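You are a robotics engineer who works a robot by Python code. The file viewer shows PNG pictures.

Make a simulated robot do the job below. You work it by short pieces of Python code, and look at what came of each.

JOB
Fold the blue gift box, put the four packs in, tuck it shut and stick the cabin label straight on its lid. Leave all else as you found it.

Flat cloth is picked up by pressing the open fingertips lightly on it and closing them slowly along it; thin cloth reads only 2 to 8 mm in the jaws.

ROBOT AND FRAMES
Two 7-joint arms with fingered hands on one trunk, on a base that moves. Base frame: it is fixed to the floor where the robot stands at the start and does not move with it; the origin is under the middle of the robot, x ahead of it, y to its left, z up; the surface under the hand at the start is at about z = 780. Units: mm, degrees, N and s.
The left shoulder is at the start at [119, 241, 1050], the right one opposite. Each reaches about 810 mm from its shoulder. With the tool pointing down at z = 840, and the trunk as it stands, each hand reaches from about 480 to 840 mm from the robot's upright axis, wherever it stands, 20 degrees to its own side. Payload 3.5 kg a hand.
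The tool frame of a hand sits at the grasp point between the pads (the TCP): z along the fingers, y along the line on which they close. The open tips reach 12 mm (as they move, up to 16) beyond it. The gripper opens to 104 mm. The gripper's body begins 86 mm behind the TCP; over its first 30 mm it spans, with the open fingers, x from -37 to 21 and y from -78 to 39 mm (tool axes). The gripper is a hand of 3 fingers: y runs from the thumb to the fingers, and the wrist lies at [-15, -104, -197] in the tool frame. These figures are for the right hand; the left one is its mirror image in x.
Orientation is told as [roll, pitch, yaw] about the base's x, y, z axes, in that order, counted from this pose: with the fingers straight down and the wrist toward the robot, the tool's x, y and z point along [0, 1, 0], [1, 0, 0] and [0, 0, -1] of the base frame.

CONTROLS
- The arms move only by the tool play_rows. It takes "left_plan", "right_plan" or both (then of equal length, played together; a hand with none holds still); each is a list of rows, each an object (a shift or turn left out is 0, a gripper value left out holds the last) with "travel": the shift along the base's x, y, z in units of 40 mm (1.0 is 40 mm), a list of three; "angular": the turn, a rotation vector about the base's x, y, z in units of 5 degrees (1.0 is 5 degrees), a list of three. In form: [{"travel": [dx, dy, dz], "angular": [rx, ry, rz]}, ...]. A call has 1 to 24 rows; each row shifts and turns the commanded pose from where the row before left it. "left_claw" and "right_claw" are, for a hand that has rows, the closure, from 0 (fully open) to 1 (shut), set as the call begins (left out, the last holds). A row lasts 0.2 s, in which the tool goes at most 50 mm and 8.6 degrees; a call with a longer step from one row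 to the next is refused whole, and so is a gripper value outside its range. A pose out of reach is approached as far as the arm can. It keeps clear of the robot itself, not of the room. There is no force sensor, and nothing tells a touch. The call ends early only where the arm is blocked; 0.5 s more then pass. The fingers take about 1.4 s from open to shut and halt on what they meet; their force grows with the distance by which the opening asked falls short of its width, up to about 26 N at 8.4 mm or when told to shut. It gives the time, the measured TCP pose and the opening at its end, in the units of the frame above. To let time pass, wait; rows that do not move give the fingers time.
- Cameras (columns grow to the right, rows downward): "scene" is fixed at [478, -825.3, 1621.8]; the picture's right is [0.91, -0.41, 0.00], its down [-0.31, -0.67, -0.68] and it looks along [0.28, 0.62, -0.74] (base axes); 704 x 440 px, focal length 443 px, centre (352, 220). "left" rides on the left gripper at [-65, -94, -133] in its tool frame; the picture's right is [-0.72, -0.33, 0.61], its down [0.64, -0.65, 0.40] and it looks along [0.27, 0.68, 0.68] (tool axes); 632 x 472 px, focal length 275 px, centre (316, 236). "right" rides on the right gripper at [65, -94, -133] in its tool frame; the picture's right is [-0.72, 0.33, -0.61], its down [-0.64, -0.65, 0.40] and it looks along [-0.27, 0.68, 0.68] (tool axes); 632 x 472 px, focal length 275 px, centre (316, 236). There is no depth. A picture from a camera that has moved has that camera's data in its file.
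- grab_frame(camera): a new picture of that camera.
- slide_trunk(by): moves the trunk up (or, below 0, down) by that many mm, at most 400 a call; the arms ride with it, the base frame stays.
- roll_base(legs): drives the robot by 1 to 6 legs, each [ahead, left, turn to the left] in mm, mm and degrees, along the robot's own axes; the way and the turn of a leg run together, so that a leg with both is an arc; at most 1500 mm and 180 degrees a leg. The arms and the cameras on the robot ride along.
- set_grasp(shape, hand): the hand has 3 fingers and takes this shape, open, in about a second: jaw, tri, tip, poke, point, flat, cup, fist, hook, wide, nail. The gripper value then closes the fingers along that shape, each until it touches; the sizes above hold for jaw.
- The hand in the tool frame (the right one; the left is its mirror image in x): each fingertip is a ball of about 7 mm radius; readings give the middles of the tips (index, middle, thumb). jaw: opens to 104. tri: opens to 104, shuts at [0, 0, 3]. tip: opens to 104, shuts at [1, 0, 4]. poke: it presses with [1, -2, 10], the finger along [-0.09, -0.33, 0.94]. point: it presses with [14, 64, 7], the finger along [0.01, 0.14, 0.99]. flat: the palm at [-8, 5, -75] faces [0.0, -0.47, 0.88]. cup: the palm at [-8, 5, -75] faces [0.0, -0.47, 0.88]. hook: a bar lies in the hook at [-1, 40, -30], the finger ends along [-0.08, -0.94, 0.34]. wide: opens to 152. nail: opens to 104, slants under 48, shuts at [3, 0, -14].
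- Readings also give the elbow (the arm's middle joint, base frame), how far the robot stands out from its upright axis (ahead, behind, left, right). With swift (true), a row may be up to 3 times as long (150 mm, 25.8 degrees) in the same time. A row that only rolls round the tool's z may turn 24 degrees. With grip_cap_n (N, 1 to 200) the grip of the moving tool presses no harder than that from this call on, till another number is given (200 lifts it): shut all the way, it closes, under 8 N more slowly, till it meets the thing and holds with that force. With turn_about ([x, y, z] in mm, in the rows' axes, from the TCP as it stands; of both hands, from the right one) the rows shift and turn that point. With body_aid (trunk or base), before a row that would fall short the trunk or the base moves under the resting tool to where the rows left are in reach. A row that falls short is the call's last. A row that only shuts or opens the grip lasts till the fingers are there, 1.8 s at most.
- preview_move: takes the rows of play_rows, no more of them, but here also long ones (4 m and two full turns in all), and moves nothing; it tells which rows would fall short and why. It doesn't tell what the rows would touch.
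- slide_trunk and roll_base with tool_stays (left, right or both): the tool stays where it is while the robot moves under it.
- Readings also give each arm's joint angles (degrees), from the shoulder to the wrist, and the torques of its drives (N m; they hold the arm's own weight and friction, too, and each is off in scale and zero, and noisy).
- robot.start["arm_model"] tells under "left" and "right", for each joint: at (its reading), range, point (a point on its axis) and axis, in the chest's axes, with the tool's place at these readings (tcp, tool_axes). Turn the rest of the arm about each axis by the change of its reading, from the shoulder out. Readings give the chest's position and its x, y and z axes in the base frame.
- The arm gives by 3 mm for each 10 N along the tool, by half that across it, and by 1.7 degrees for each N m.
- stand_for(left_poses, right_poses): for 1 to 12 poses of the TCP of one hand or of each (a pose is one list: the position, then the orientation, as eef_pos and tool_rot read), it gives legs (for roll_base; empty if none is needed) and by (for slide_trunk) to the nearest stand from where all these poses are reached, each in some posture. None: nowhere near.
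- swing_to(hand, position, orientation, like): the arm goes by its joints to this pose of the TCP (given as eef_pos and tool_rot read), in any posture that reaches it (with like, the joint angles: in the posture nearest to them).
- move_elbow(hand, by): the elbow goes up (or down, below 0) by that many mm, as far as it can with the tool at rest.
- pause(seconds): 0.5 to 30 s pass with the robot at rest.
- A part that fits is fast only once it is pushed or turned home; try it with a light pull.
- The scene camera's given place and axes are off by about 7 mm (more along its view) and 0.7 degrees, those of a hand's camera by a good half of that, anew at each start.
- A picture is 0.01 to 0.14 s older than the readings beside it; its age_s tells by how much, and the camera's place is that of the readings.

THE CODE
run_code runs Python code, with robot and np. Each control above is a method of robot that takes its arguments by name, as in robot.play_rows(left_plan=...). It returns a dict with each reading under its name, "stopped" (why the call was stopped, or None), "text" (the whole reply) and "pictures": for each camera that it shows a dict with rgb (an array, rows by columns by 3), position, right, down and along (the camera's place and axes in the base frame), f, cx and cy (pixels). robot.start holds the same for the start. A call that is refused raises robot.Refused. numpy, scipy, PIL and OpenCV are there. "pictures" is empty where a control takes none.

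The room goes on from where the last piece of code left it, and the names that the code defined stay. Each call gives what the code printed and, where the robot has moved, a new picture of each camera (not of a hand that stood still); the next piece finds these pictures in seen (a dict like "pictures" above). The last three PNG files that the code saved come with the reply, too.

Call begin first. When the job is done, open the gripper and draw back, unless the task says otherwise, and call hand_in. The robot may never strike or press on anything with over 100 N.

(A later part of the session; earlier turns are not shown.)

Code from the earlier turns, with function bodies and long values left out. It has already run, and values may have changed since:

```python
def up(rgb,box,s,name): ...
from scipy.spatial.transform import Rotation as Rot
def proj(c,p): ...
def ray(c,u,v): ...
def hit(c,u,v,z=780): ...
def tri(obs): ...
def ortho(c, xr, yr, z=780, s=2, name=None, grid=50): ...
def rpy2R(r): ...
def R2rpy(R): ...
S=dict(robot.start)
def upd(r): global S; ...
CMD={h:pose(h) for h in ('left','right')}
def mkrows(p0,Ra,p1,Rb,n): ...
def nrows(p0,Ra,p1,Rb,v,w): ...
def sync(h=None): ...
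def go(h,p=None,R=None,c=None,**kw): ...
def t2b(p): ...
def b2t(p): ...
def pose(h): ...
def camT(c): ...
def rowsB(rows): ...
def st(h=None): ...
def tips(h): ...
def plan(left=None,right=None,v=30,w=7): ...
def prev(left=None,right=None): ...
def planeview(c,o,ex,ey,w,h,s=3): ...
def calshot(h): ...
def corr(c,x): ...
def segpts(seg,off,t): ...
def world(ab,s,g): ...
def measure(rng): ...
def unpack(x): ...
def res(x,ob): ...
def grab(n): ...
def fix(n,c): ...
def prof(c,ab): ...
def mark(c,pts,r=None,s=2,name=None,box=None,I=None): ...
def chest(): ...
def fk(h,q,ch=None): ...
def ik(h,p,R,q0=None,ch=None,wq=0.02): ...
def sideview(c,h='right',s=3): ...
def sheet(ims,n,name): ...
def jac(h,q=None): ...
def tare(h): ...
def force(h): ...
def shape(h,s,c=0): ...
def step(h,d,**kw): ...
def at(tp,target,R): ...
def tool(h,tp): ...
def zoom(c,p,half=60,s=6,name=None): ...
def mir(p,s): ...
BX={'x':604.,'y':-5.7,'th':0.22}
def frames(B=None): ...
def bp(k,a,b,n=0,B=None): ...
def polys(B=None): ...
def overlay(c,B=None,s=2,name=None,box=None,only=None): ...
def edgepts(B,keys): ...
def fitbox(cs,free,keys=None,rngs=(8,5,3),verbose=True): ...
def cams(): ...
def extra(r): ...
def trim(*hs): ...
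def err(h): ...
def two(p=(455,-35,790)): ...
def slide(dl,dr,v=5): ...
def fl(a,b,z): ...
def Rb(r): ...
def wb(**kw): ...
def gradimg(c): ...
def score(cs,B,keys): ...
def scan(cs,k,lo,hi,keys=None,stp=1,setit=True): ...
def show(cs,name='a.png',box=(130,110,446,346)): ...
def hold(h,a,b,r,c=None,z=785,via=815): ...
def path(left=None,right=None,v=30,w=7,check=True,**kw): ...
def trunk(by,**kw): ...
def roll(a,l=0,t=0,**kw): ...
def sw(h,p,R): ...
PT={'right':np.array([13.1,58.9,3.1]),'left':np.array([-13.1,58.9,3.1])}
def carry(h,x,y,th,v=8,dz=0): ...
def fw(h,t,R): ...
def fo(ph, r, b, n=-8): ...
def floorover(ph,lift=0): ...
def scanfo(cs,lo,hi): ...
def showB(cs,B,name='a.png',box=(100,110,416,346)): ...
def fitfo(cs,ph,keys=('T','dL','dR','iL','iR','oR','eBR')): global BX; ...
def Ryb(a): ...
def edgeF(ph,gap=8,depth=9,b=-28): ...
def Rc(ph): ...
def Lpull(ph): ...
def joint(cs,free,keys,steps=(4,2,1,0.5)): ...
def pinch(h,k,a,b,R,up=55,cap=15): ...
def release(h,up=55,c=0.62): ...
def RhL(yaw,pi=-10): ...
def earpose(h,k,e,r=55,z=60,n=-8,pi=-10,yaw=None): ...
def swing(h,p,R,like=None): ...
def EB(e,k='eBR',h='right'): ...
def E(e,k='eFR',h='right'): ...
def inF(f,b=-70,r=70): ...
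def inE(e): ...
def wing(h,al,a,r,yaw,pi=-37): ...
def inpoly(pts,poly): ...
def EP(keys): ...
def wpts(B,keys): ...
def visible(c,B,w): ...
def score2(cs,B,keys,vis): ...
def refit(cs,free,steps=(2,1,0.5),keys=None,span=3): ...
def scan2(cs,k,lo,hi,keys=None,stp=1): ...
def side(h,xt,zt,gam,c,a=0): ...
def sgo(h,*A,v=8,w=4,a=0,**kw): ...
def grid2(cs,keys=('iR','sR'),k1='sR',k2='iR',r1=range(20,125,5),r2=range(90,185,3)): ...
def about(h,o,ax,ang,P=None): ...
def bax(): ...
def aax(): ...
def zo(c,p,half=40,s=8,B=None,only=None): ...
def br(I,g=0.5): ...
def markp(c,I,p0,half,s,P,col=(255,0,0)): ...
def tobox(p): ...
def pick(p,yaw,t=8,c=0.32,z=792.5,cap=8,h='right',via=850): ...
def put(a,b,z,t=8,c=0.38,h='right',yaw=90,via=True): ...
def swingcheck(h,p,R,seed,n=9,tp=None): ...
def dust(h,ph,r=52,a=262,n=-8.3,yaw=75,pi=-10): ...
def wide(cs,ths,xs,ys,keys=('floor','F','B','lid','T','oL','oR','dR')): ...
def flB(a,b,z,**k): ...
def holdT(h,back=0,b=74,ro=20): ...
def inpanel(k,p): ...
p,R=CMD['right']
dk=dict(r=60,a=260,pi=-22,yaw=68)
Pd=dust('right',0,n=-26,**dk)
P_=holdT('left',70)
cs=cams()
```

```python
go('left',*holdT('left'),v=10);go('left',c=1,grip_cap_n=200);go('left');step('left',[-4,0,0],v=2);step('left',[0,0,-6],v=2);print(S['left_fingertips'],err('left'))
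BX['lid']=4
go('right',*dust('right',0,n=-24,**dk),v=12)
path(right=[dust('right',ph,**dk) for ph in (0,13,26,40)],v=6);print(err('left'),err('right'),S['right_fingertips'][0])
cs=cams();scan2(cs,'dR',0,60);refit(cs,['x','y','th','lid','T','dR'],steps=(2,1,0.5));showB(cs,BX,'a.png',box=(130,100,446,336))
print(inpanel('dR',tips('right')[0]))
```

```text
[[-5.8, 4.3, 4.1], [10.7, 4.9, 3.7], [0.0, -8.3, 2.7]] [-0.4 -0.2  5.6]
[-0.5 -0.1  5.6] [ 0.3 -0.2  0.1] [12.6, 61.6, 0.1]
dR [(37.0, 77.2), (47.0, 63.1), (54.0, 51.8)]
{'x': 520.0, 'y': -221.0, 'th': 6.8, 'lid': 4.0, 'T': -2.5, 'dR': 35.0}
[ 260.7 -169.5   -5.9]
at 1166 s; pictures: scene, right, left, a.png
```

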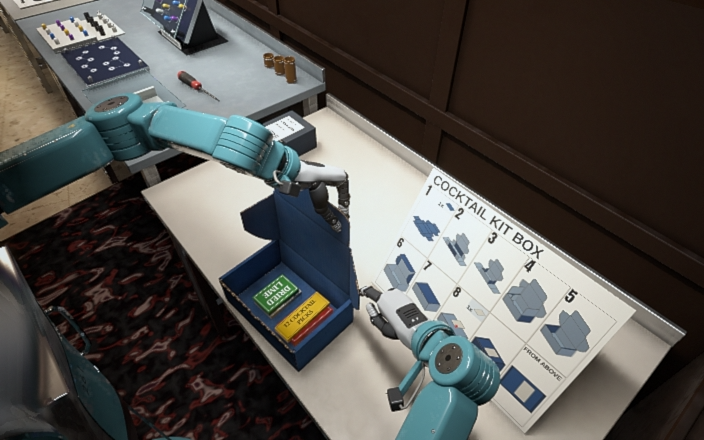

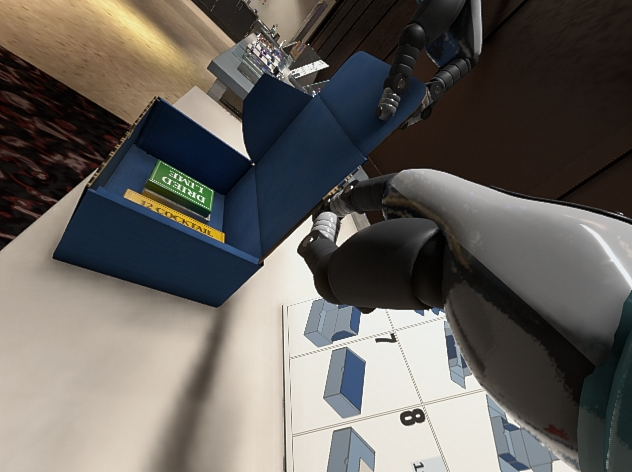

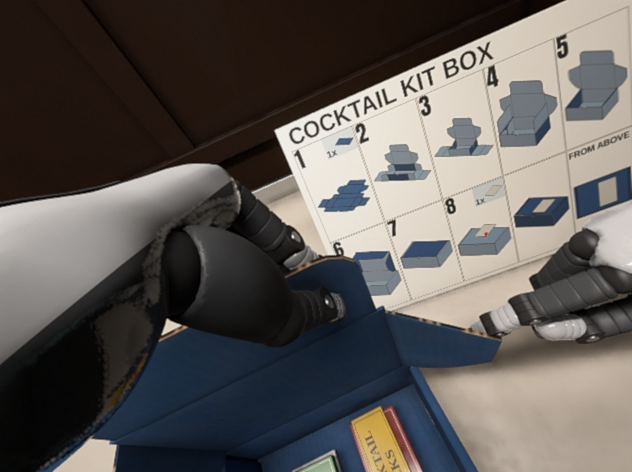

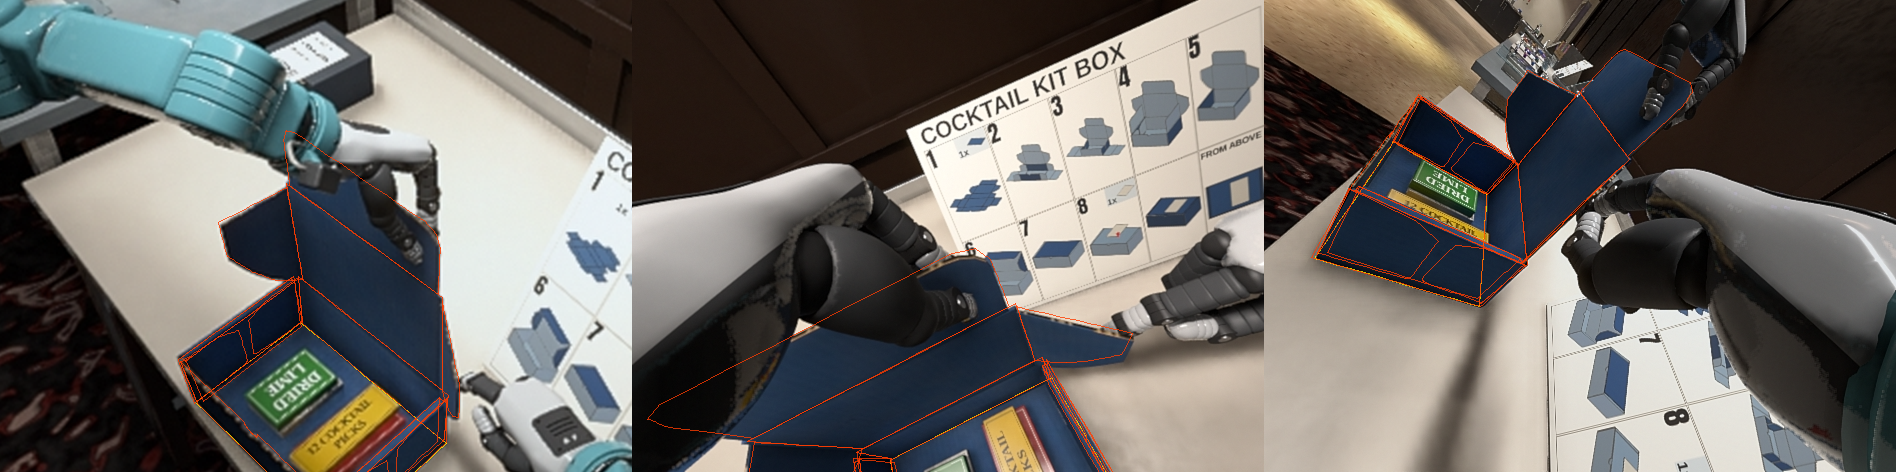

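```python
dk['r']=58
path(right=[dust('right',ph,**dk) for ph in (53,66,77,88,100)],v=6);print(err('left'),err('right'),S['right_fingertips'][0])
cs=cams();scan2(cs,'dR',80,120);refit(cs,['x','y','th','lid','T','dR'],steps=(1,0.5));showB(cs,BX,'b.png',box=(130,100,446,336))
upd(robot.pause(seconds=1))
path(right=[dust('right',ph,**dk) for ph in (85,70,55,40)],v=8)
step('right',[0,-60,40],v=15)
cs=cams();scan2(cs,'dR',40,90);refit(cs,['x','y','th','lid','T','dR','dL'],steps=(1,0.5));showB(cs,BX,'a.png',box=(130,100,446,336))
```

```text
[-0.3 -0.1  5.6] [-0.3  0.4  0.7] [14.2, 63.2, -1.5]
dR [(100.0, 79.0), (98.0, 77.0), (83.0, 49.8)]
{'x': 519.0, 'y': -222.0, 'th': 6.4, 'lid': 4.0, 'T': -3.5, 'dR': 101.0}
dR [(70.0, 84.0), (77.0, 64.6), (46.0, 61.2)]
{'x': 519.0, 'y': -220.0, 'th': 6.4, 'lid': 4.0, 'T': -4.0, 'dR': 67.5, 'dL': 63.5}
at 1173 s; pictures: scene, right, b.png, a.png
```

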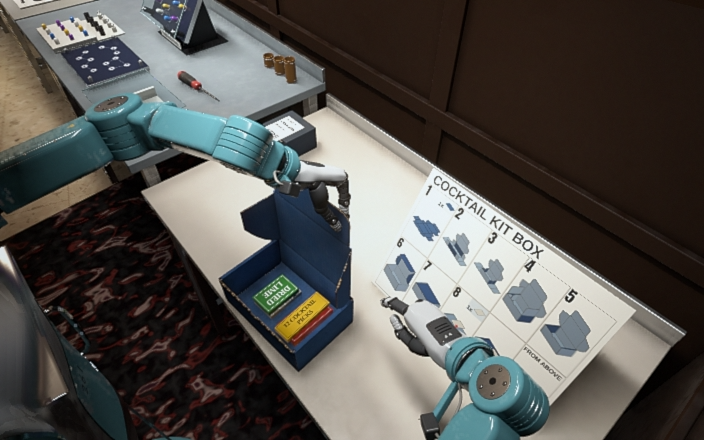

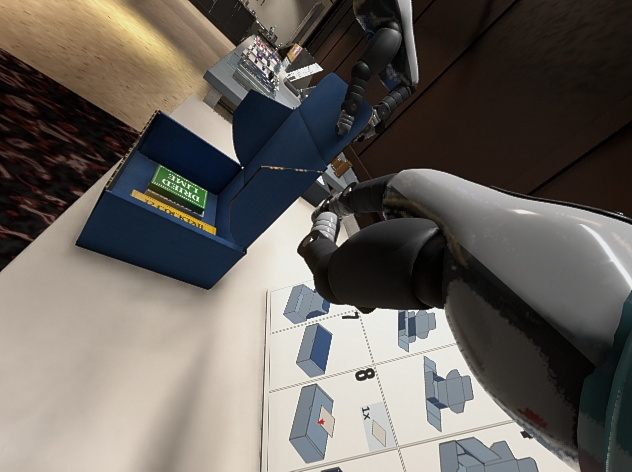

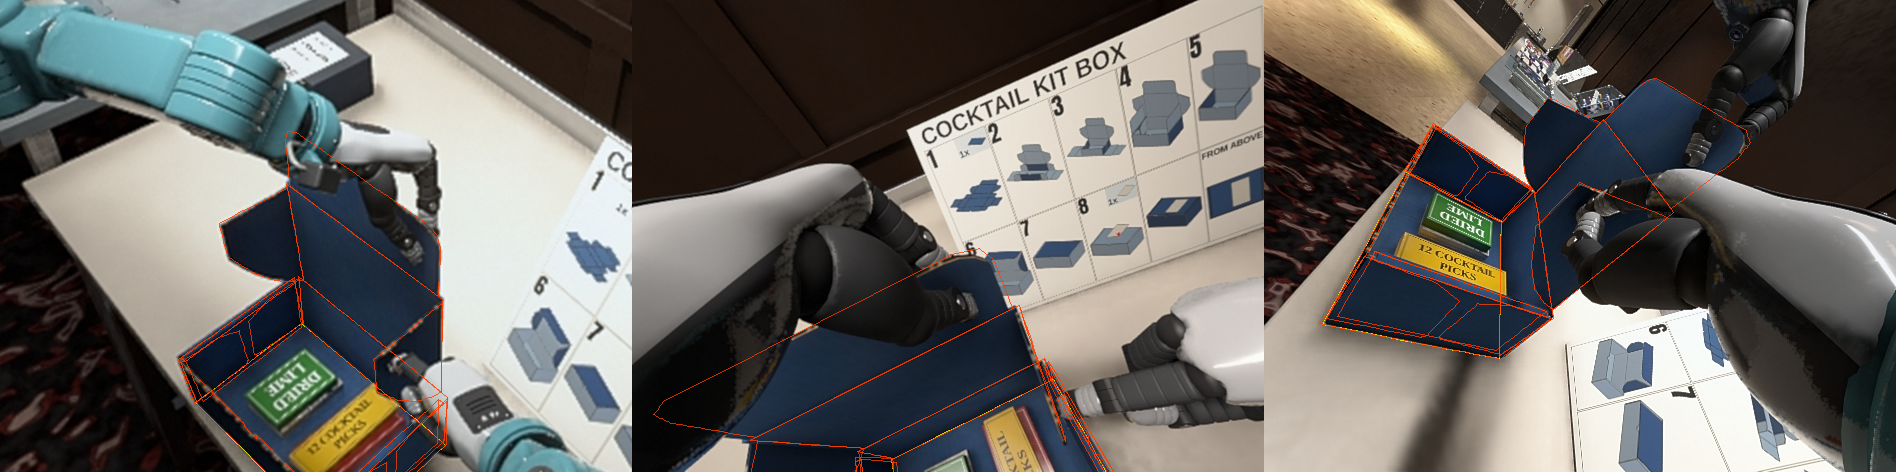

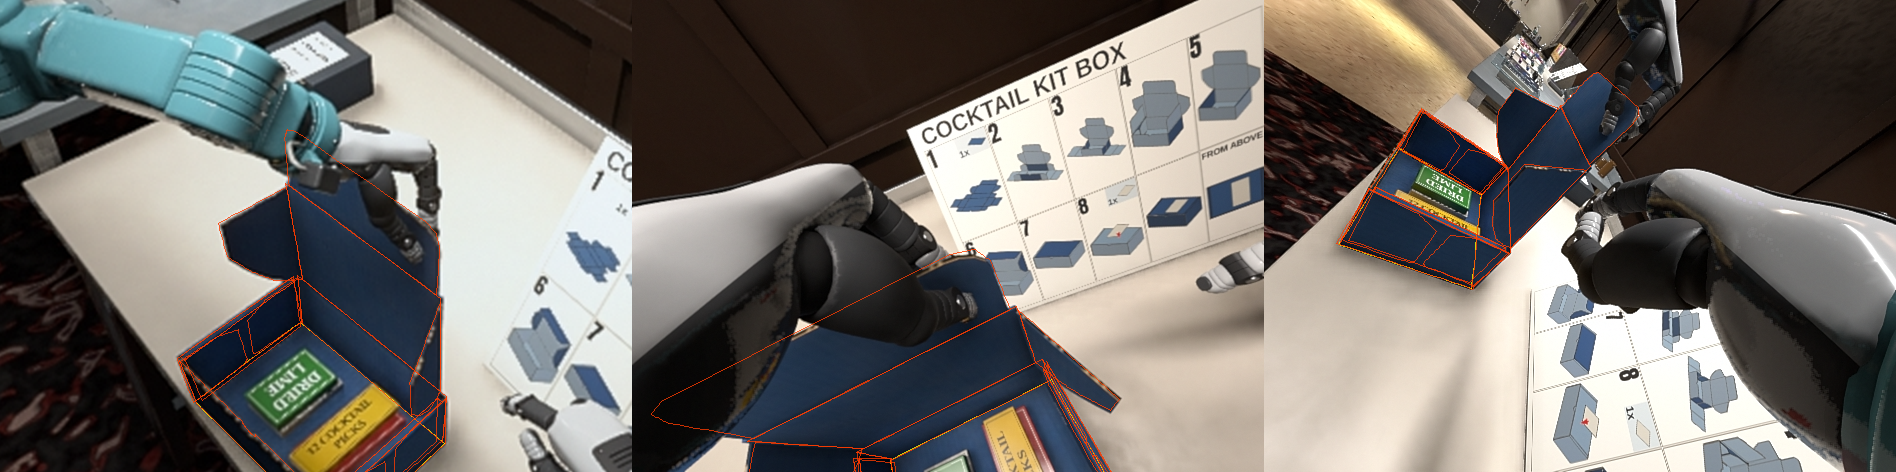

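```python
step('right',[-30,-30,0],v=15)
step('left',[0,0,5],v=2);print(err('left'))
BX['T']=-3
oT=bp('T',309,0);PT0=CMD['left'];print(oT)
for x in (0,25,50,75,104): P_=about('left',oT,bax(),-x,PT0);print(x,sw('left',*P_),ik('left',*P_)[0].round())
path(left=[about('left',oT,bax(),-x,PT0) for x in (10,20,30,40,50)],v=8,w=3);st('left')
BX['T']=47
cs=cams();refit(cs,['x','y','th','B','lid','T'],steps=(2,1,0.5));showB(cs,BX,'a.png',box=(130,100,446,336))
```

```text
[-0.   0.   0.8]
[ 600.77695071 -210.82724528 1014.29781617]
0 (466, array([ 500., -216., 1238.])) [101.   9. -77.  85.  56. -81.  88.]
25 (395, array([ 415., -226., 1174.])) [ 99.  12. -86. 106.  26. -85. 104.]
50 (369, array([ 366., -231., 1080.])) [  96.    9. -102.  113.   -6.  -95.  113.]
75 (401, array([ 360., -232.,  974.])) [  97.    1. -124.  104.  -29. -108.  123.]
104 (490, array([ 409., -226.,  862.])) [  85.   -6. -136.   77.  -55. -115.  125.]
left pos [ 577.1 -288.2 1047.7] rpy [-21.1 -50.1   7.7] err [-1.3  0.4  3. ] 0.5 open 0.1 q [98.4, 8.7, -103.5, 113.2, -4.5, -95.3, 115.7] elb [ 403.   40. 1142.]
{'x': 521.0, 'y': -219.0, 'th': 4.8, 'B': 87.0, 'lid': 4.0, 'T': 40.0}
at 1180 s; pictures: scene, right, left, a.png
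```

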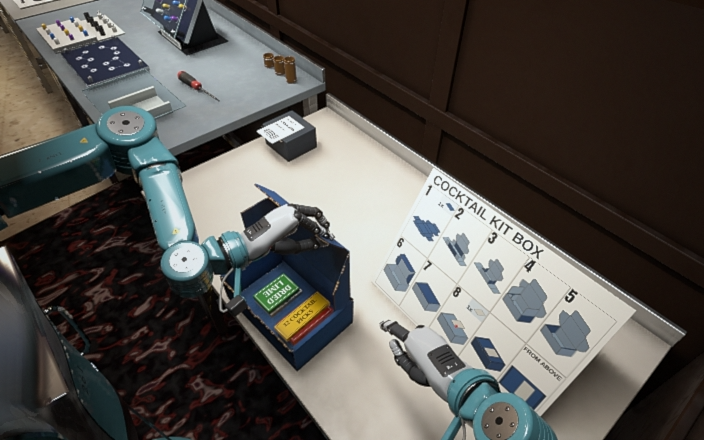

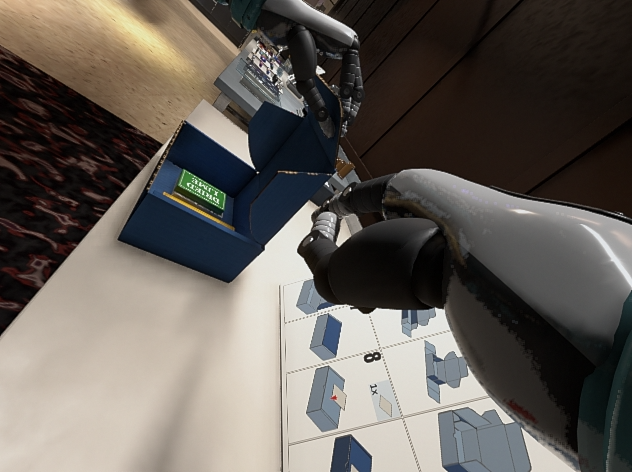

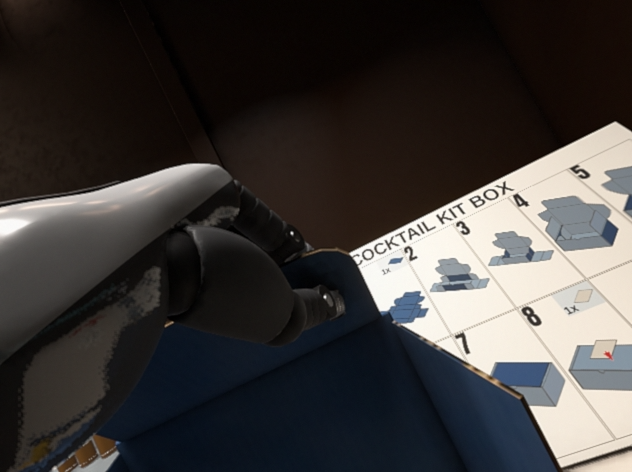

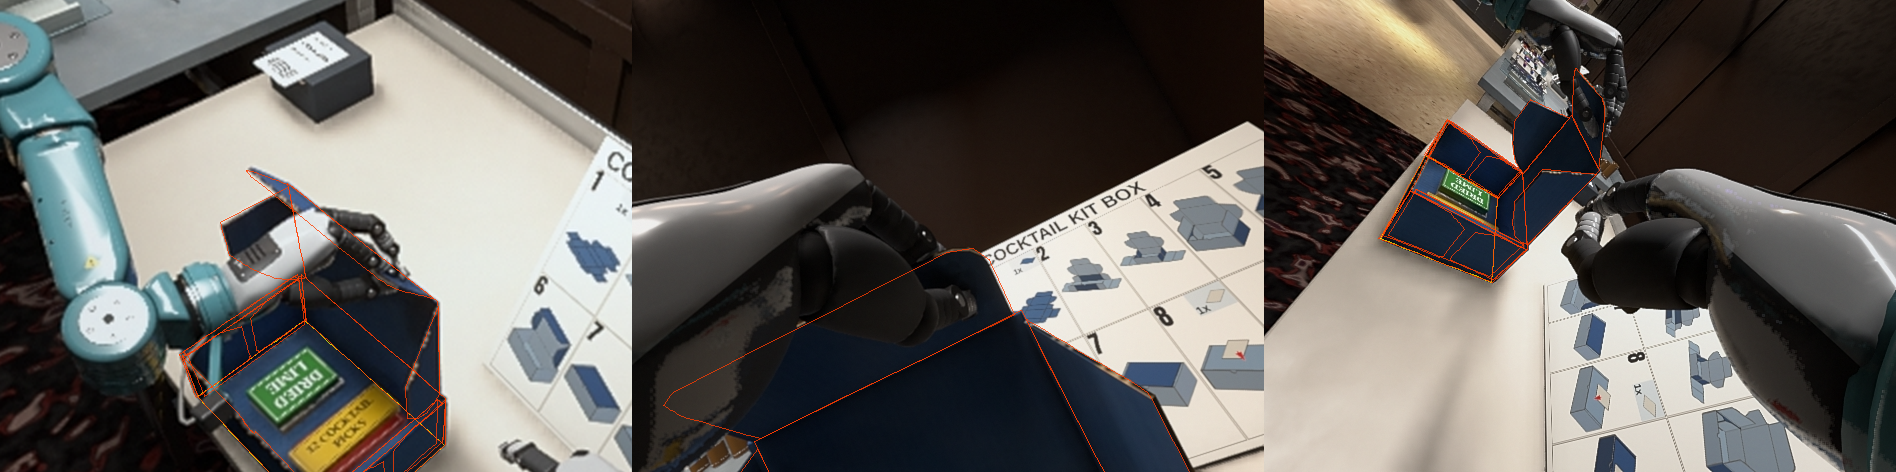

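```python
oT=bp('T',309,0);P1_=CMD['left'];pc=P1_[0]+P1_[1]@[0,-2.5,3.5];print(inpanel('T',pc),inpanel('T',tool('left',[0,-2.5,3.5])))
pc=tool('left',[0,-2.5,3.5]);T0=BX['T']
def tuckfold(T,rot):
    p,_=about('left',oT,bax(),-(T-T0),(pc,np.eye(3)));_,R=about('left',oT,bax(),-rot,P1_)
    return at([0,-2.5,3.5],p+[0,0,-3],R)
SEQ=[(52,7),(64,14),(76,20),(88,25),(99,29)]
for T_,r_ in SEQ: P_=tuckfold(T_,r_);print(T_,sw('left',*P_),ik('left',*P_)[0].round(),(P_[0]+P_[1]@[-65,-94,-133]).round())
path(left=[tuckfold(*x) for x in SEQ],v=6,w=3);st('left')
BX['T']=97
cs=cams();refit(cs,['x','y','th','B','lid','T'],steps=(2,1,0.5));showB(cs,BX,'a.png',box=(130,100,446,336))
```

```text
[345.9 -75.4   2.3] [349.  -74.9   1.3]
52 (371, array([ 356., -232., 1048.])) [  97.    7. -109.  112.  -13.  -99.  118.] [ 399. -324. 1040.]
64 (380, array([ 351., -232., 1015.])) [  96.    5. -115.  110.  -22. -102.  119.] [ 396. -325. 1011.]
76 (392, array([ 351., -232.,  985.])) [  94.    3. -119.  107.  -28. -105.  121.] [ 396. -325.  985.]
88 (406, array([ 354., -232.,  959.])) [  93.    1. -123.  103.  -33. -107.  123.] [ 399. -324.  962.]
99 (420, array([ 359., -231.,  937.])) [  91.   -0. -126.   99.  -37. -109.  124.] [ 404. -324.  942.]
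left pos [ 562.  -290.7 1011.2] rpy [-30.1 -79.6  16. ] err [-1.4 -1.3  5. ] 1.0 open 0.1 q [80.5, 5.7, -113.8, 99.6, -50.6, -100.3, 113.8] elb [ 385.   25. 1047.]
{'x': 521.0, 'y': -218.5, 'th': 5.4, 'B': 87.0, 'lid': 4.0, 'T': 92.0}
at 1183 s; pictures: scene, left, a.png
```

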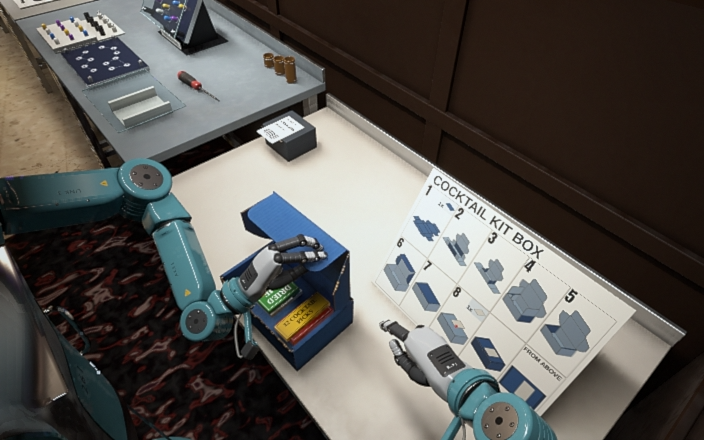

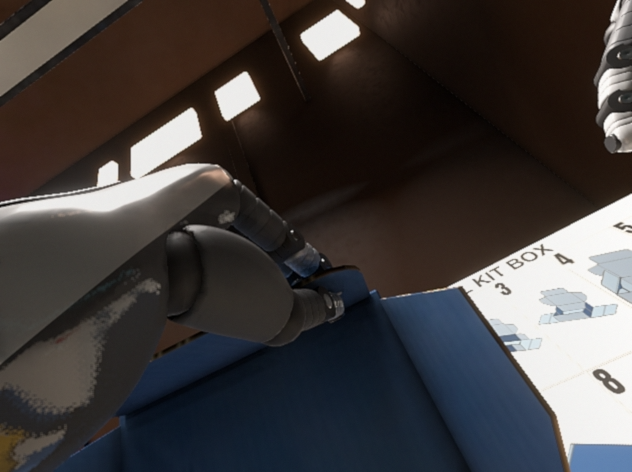

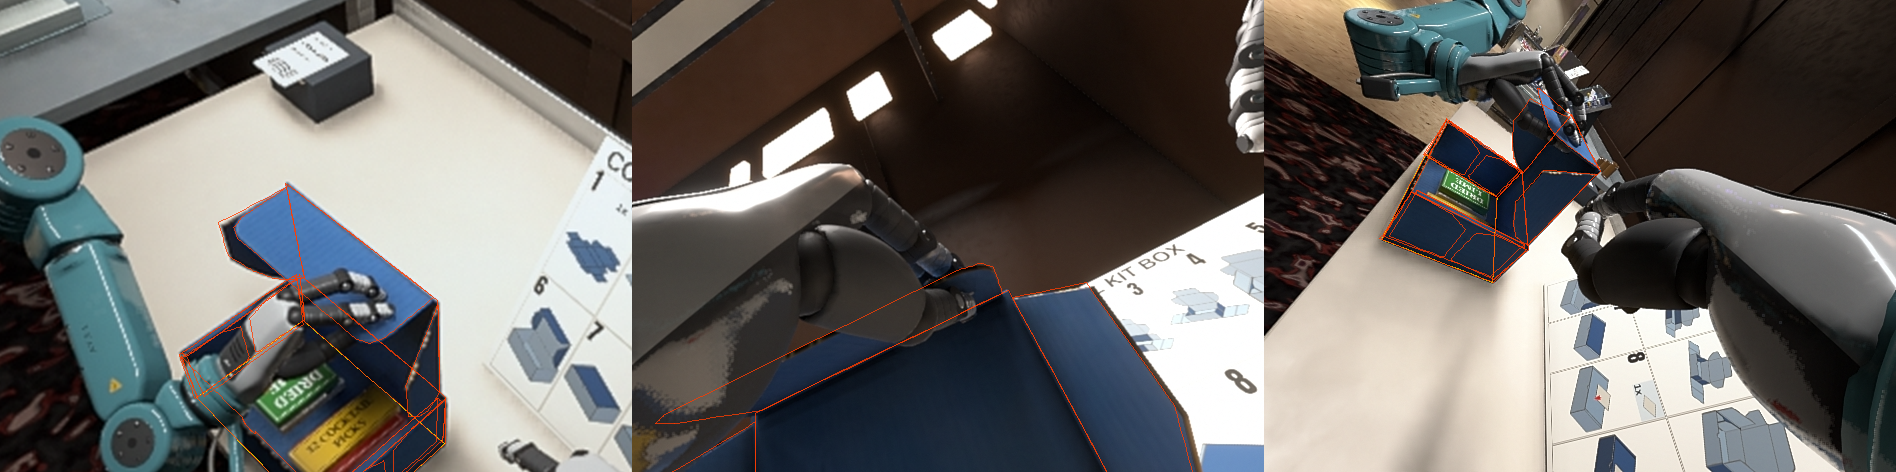

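```python
go('left',*tuckfold(107,31),v=3,w=2);print(err('left'))
cs=cams();refit(cs,['lid','T'],steps=(2,1,0.5))
upd(robot.pause(seconds=1))
path(left=[tuckfold(*x) for x in [(88,25),(76,20),(62,14)]],v=6,w=3);print(err('left'))
go('left',c=0.62);go('left');p,R=CMD['left'];go('left',p+R@[0,0,-70],v=12)
BX['T']=60
cs=cams();refit(cs,['x','y','th','B','lid','T','dL','dR'],steps=(2,1,0.5));showB(cs,BX,'a.png',box=(130,100,446,336))
```

```text
[-1.9 -2.1  8.5]
{'lid': 3.5, 'T': 97.5}
[ 0.4 -0.8 -1.2]
{'x': 521.0, 'y': -219.5, 'th': 4.6, 'B': 85.0, 'lid': 4.5, 'T': 68.5, 'dL': 65.0, 'dR': 66.5}
at 1190 s; pictures: scene, left, a.png
```

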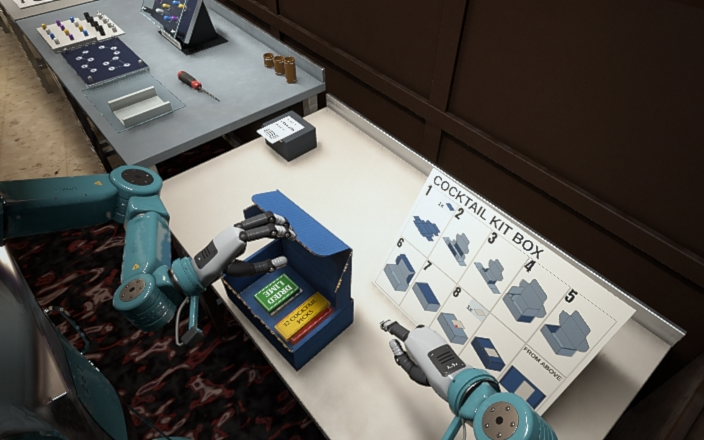

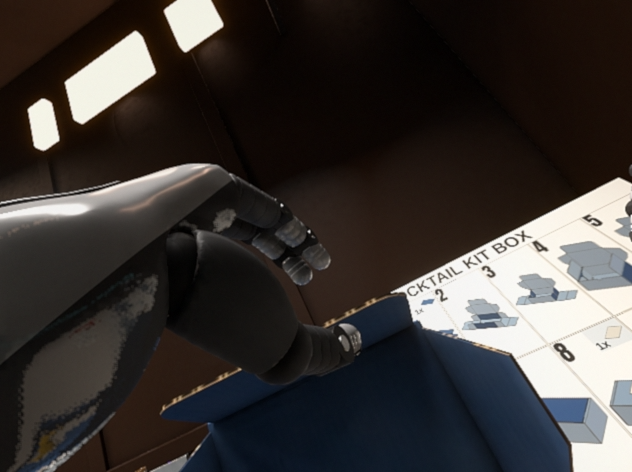

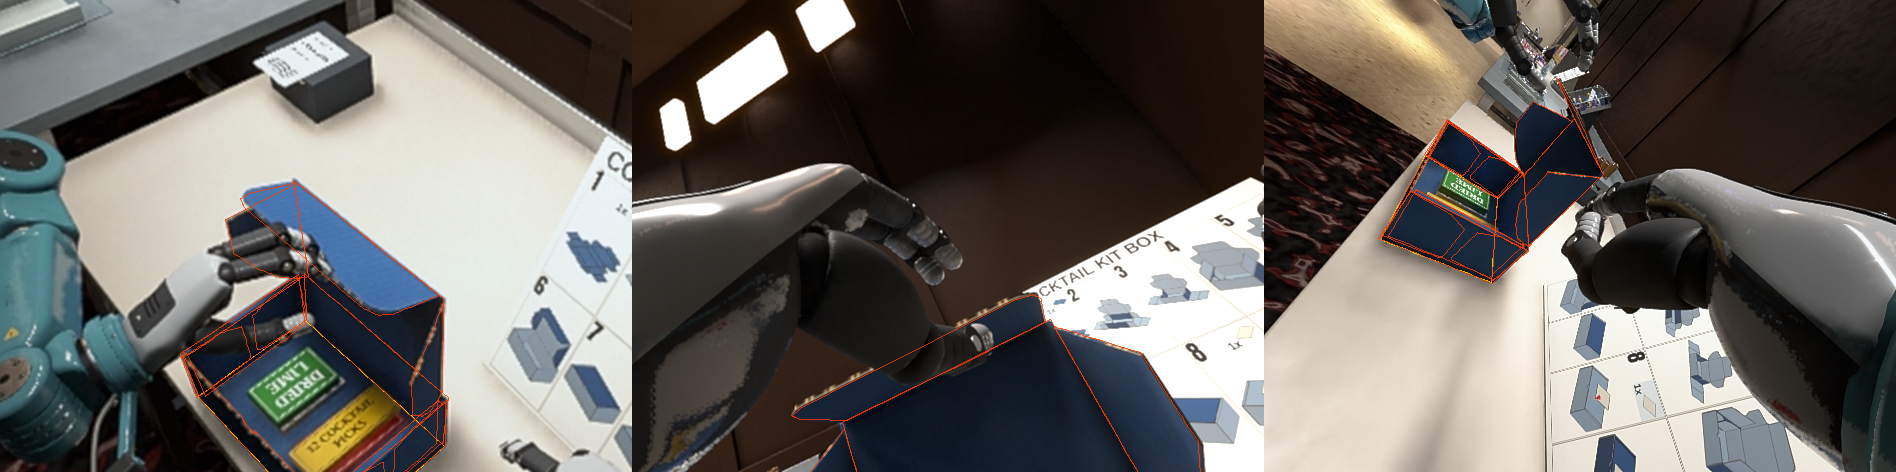

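```python
go('left',[480,-130,1070],Rb([-10,-40,-20]),v=25)
go('left',[520,30,1030],Rb([0,-25,-72]),v=25);st('left')
shape('left','point')
def dust2(h,ph,L,r=45,a=262,n=-9.5,yaw=72,pi=-25,Bw=None):
    s=1 if h=='left' else -1;k='dL' if s>0 else 'dR';Bw=Bw or float(np.interp(L,[0,15],[BX['B'],90]))
    return at(PT[h],bp(k,a,s*(107+r),n,wb(**{k:ph,'B':Bw,'lid':90+L-Bw})),Rb([0,pi,-s*yaw]))
cs=cams();refit(cs,['x','y','th','B','lid','T','dL','dR'],steps=(1,0.5))
path(left=[dust2('left',62,0,n=-28)],right=[dust2('right',62,0,n=-28)],v=15);st()
path(left=[dust2('left',ph,0) for ph in (64,74,84,92)],right=[dust2('right',ph,0) for ph in (64,74,84,92)],v=5)
BX.update(dL=92,dR=92)
cs=cams();refit(cs,['x','y','th','B','lid','T','dL','dR'],steps=(2,1,0.5));showB(cs,BX,'a.png',box=(130,100,446,336))
print(inpanel('dL',tips('left')[0]),inpanel('dR',tips('right')[0]))
```

```text
PREVIEW: ['left hand would fall short: row 1 (row 1: joint 4 at its end (1 is at the shoulder); short by 71.0 mm and 14.0 degrees; the last pose is in reach with the trunk moved by 100.0 mm; with body_aid the robot looks for a place from which the rows are in reach)', 'left fingertips at the last pose, as now bent (base frame): [[529.0, -233.0, 1085.0], [531.0, -216.0, 1083.0], [487.0, -227.0, 1050.0]]']
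Traceback (most recent call last):
  File "code185", line 1, in <module>
    go('left',[480,-130,1070],Rb([-10,-40,-20]),v=25)
    ~~^^^^^^^^^^^^^^^^^^^^^^^^^^^^^^^^^^^^^^^^^^^^^^^
  File "code4", line 48, in go
    return path(**{h:[(p,R)],h[0]+'c':c},**kw)
  File "code43", line 10, in path
    print('PREVIEW:',t.split('\n')[0:2]); raise RuntimeError('not moved')
                                          ^^^^^^^^^^^^^^^^^^^^^^^^^^^^^^^
RuntimeError: not moved
at 1190 s; pictures: scene
```

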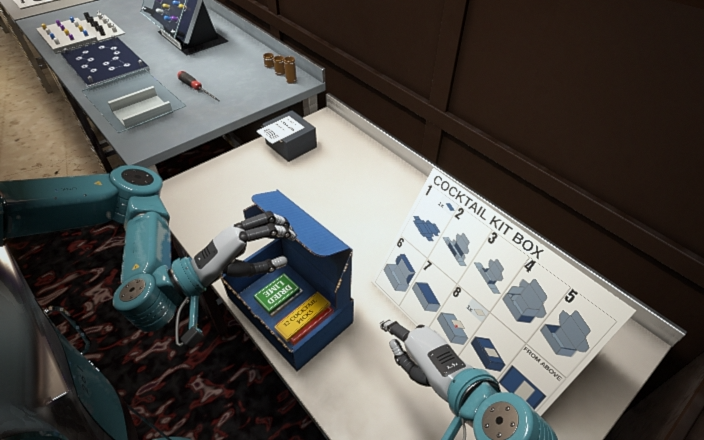

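```python
go('left',[505,-245,1115],Rb([-5,-25,-45]),v=25)
go('left',[530,-60,1110],Rb([0,-20,-72]),v=25)
go('left',[540,40,1030],Rb([0,-25,-72]),v=25);st('left')
shape('left','point')
def dust2(h,ph,L,r=45,a=262,n=-9.5,yaw=72,pi=-25,Bw=None):
    s=1 if h=='left' else -1;k='dL' if s>0 else 'dR';Bw=Bw or float(np.interp(L,[0,15],[BX['B'],90]))
    return at(PT[h],bp(k,a,s*(107+r),n,wb(**{k:ph,'B':Bw,'lid':90+L-Bw})),Rb([0,pi,-s*yaw]))
cs=cams();refit(cs,['x','y','th','B','lid','T','dL','dR'],steps=(1,0.5))
path(left=[dust2('left',62,0,n=-28)],right=[dust2('right',62,0,n=-28)],v=15);st()
path(left=[dust2('left',ph,0) for ph in (64,74,84,92)],right=[dust2('right',ph,0) for ph in (64,74,84,92)],v=5)
BX.update(dL=92,dR=92)
cs=cams();refit(cs,['x','y','th','B','lid','T','dL','dR'],steps=(2,1,0.5));showB(cs,BX,'a.png',box=(130,100,446,336))
print(inpanel('dL',tips('left')[0]),inpanel('dR',tips('right')[0]))
```

```text
left pos [ 540.5   39.2 1030.8] rpy [  0.3 -25.4 -67.4] err [ 0.5 -0.8  0.8] 0.5 open 39.4 q [70.6, 68.8, -51.6, 97.0, 127.4, -58.3, -53.1] elb [ 223.  291. 1110.]
{'x': 521.5, 'y': -217.5, 'th': 4.6, 'B': 85.0, 'lid': 4.5, 'T': 67.5, 'dL': 70.5, 'dR': 68.0}
left pos [556.8  -4.3 941.7] rpy [  0.1 -25.1 -67.5] err [-0.1 -1.2 -0.2] 0.1 open 96.1 q [64.2, 61.8, -57.5, 95.4, 123.0, -47.9, -58.4] elb [ 246.  272. 1076.]
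right pos [ 591.6 -423.3  943.5] rpy [  0.3 -24.8  76.5] err [0.9 0.2 1.6] 0.3 open 0.0 q [55.4, 40.5, -28.3, 79.3, 104.3, -75.6, -59.6] elb [ 299. -647. 1007.]
{'x': 523.0, 'y': -218.5, 'th': 4.4, 'B': 85.0, 'lid': 7.0, 'T': 66.5, 'dL': 95.0, 'dR': 91.0}
[264.2 148.9 -12.5] [ 265.5 -147.2   -9.1]
at 1202 s; pictures: scene, right, left, a.png
```

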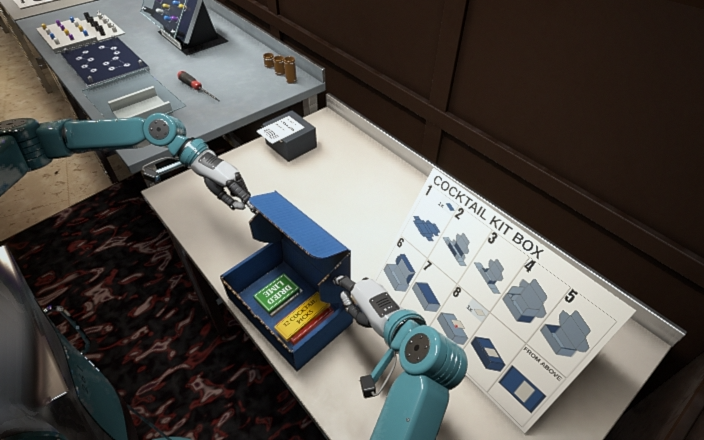

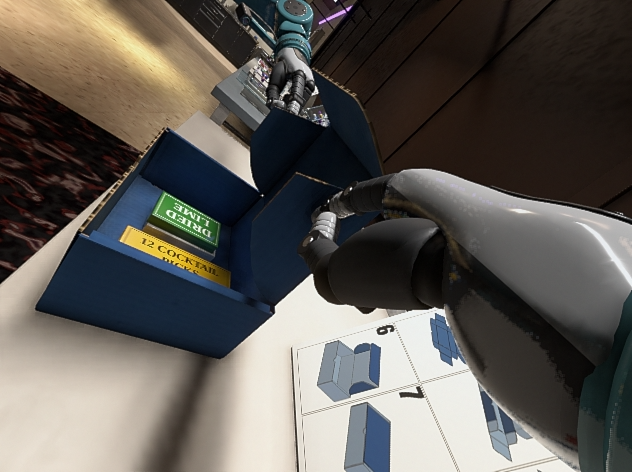

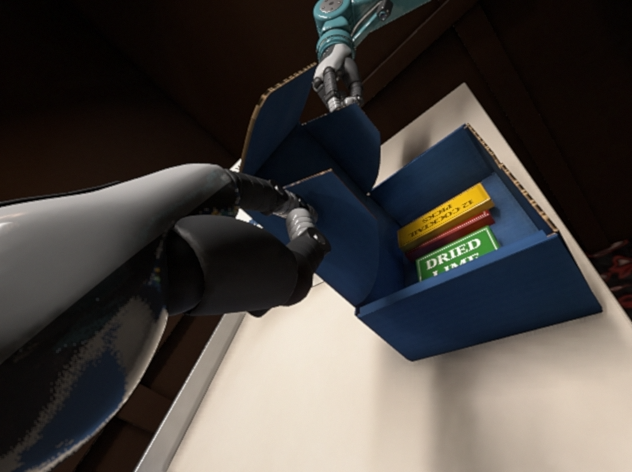

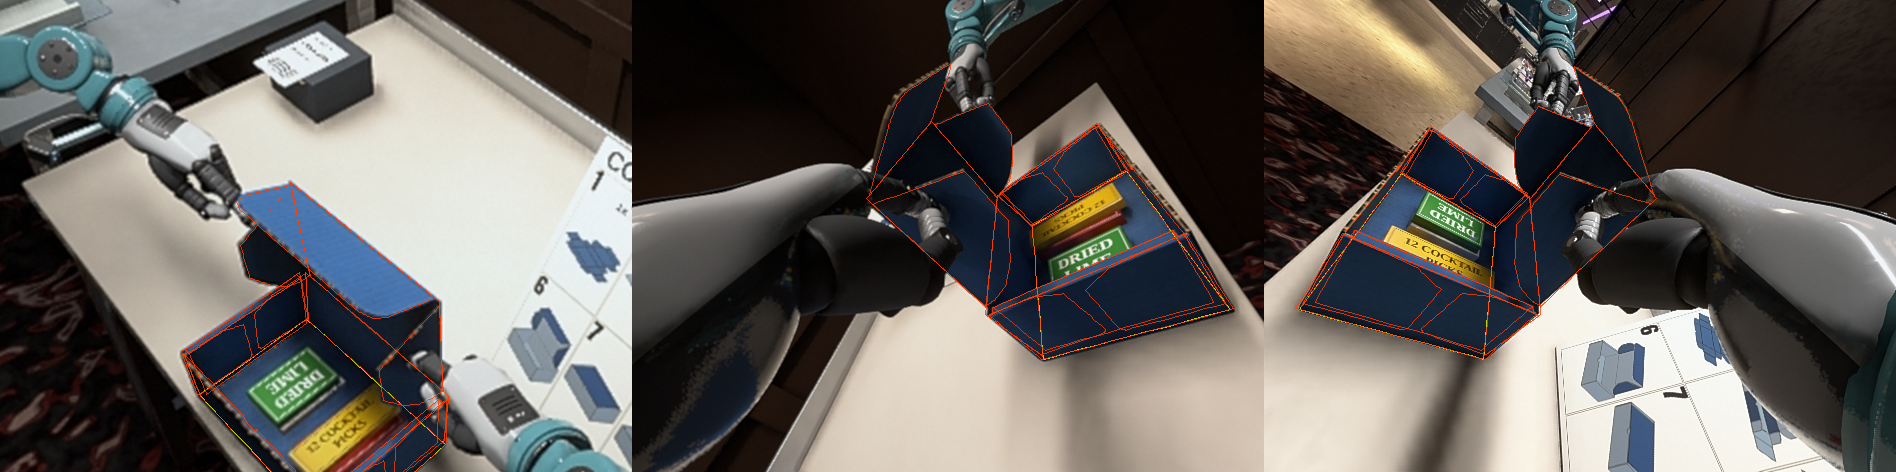

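```python
dq=dict(r=41.5,a=263.5)
Ls=(4,10,17,25)
path(left=[dust2('left',92,L,**dq) for L in Ls],right=[dust2('right',93,L,**dq) for L in Ls],v=5);print(err('left'),err('right'))
cs=cams();BX['B']=88;scan2(cs,'lid',0,35,keys=['lid','T','dL','dR']);refit(cs,['x','y','th','B','lid','T','dL','dR'],steps=(2,1,0.5));showB(cs,BX,'a.png',box=(130,100,446,336))
print(inpanel('dL',tips('left')[0]),inpanel('dR',tips('right')[0]))
```

```text
[-0.5 -0.7  0.3] [ 1.4 -1.   0.7]
lid [(1.0, 350.4), (12.0, 166.3), (21.0, 152.5)]
{'x': 521.0, 'y': -218.0, 'th': 4.4, 'B': 88.0, 'lid': -0.5, 'T': 68.5, 'dL': 75.0, 'dR': 70.0}
[234.6 192.9  16.5] [ 235.2 -190.4   22.1]
at 1206 s; pictures: scene, right, left, a.png
```

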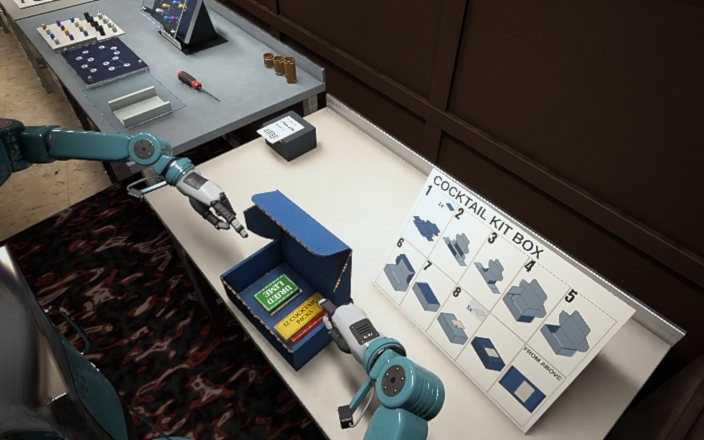

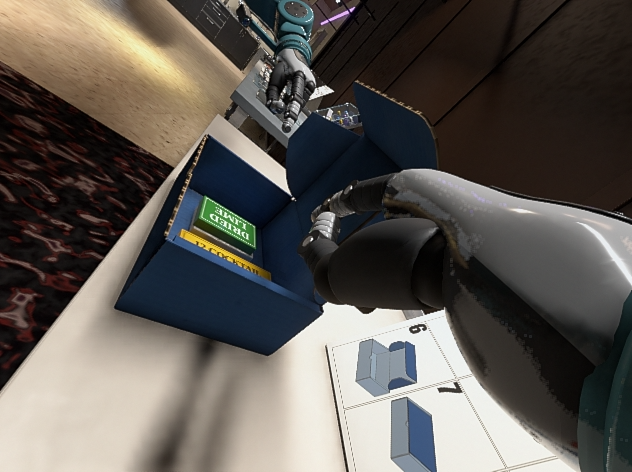

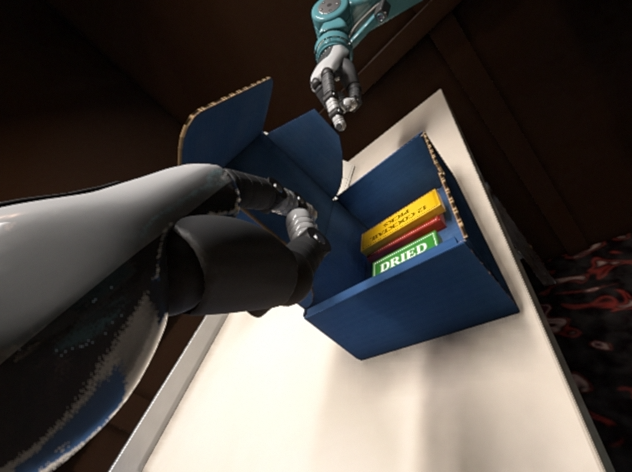

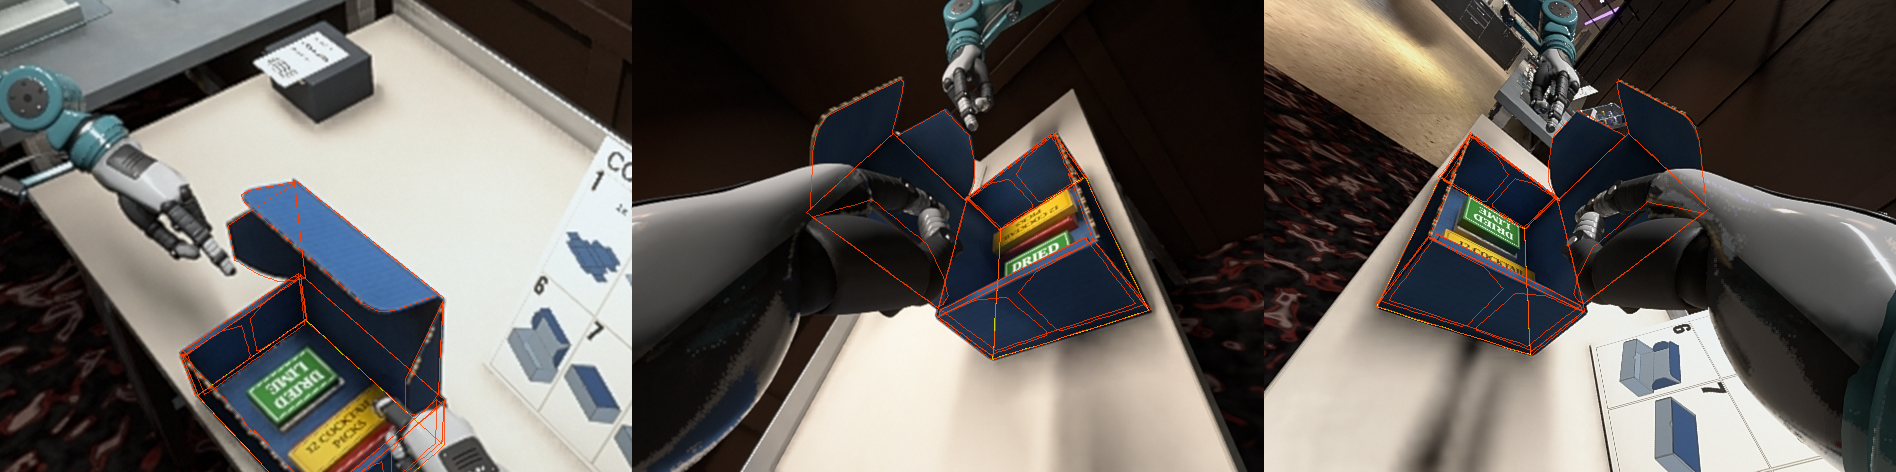

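```python
path(left=[(CMD['left'][0]+[0,70,30],None)],right=[(CMD['right'][0]+[0,-70,30],None)],v=15)
shape('left','jaw',0.55);shape('right','jaw',0.55)
print(S['left_fingertips'],S['right_fingertips'])
def corner(h,L,back=0,hh=110,Bw=None,ro=55,yaw=36):
    s=1 if h=='left' else -1;Bw=Bw or float(np.interp(L,[0,15],[BX['B'],90]));B=wb(B=Bw,lid=90+L-Bw)
    th_=bp('lid',159.5+hh,s*113.5,40,B)
    R=Rot.from_rotvec(-bax()*L,degrees=True).as_matrix()@Rb([-s*ro,0,-s*yaw])
    p,R=at(np.array(S[h+'_fingertips'][2]) if False else [0,-30.5,2.7],th_,R);return (p-back*R[:,2],R)
cs=cams();refit(cs,['x','y','th','B','lid','T','dL','dR'],steps=(1,0.5))
for h in('left','right'):
    for L in (0,45):
        P_=corner(h,L);print(h,L,sw(h,*P_),ik(h,*P_)[0].round(),[inpanel('lid',P_[0]+P_[1]@t).tolist() for t in S[h+'_fingertips']] if L==0 else '')
L0=BX['B']+BX['lid']-90;print(L0)
path(left=[corner('left',L0,95)],right=[corner('right',L0,95)],v=20);
path(left=[corner('left',L0,50)],right=[corner('right',L0,50)],v=12);st()
```

```text
[[-6.0, 30.3, 3.9], [10.5, 29.4, 3.7], [0.2, -31.0, 3.3]] [[6.0, 30.3, 3.5], [-10.4, 29.5, 3.8], [0.6, -30.6, 3.1]]
{'x': 521.5, 'y': -219.0, 'th': 4.2, 'B': 88.0, 'lid': -0.5, 'T': 70.0, 'dL': 71.0, 'dR': 68.5}
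left 0 (487, array([ 581.,   82., 1077.])) [ 80.  43. -73.  78. 130. -53.   0.] [[273.9, 74.2, -1.6], [260.7, 82.5, -7.1], [267.1, 113.5, 45.4]]
left 45 (357, array([ 428.,   71., 1016.])) [ 66.  63. -78. 116. 126. -10. -39.] 
right 0 (523, array([ 624., -508., 1077.])) [ 67.  26. -39.  64. 105. -78.   0.] [[274.1, -74.4, -1.8], [260.8, -82.3, -7.1], [267.9, -113.0, 45.2]]
right 45 (392, array([ 471., -520., 1016.])) [ 34.  41. -26. 107. 100. -49. -30.] 
-2.5
PREVIEW: ['right hand would fall short: row 1 (row 1: the arm is stretched; short by 6.0 mm and 2.0 degrees; the last pose is in reach with the trunk moved by -50.0 mm; with body_aid the robot looks for a place from which the rows are in reach)', 'left fingertips at the last pose, as now bent (base frame): [[655.0, -126.0, 1032.0], [657.0, -117.0, 1017.0], [598.0, -105.0, 1029.0]]']
Traceback (most recent call last):
  File "code188", line 14, in <module>
    path(left=[corner('left',L0,95)],right=[corner('right',L0,95)],v=20);
    ~~~~^^^^^^^^^^^^^^^^^^^^^^^^^^^^^^^^^^^^^^^^^^^^^^^^^^^^^^^^^^^^^^^^
  File "code43", line 10, in path
    print('PREVIEW:',t.split('\n')[0:2]); raise RuntimeError('not moved')
                                          ^^^^^^^^^^^^^^^^^^^^^^^^^^^^^^^
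RuntimeError: not moved
at 1213 s; pictures: scene, right, left
```

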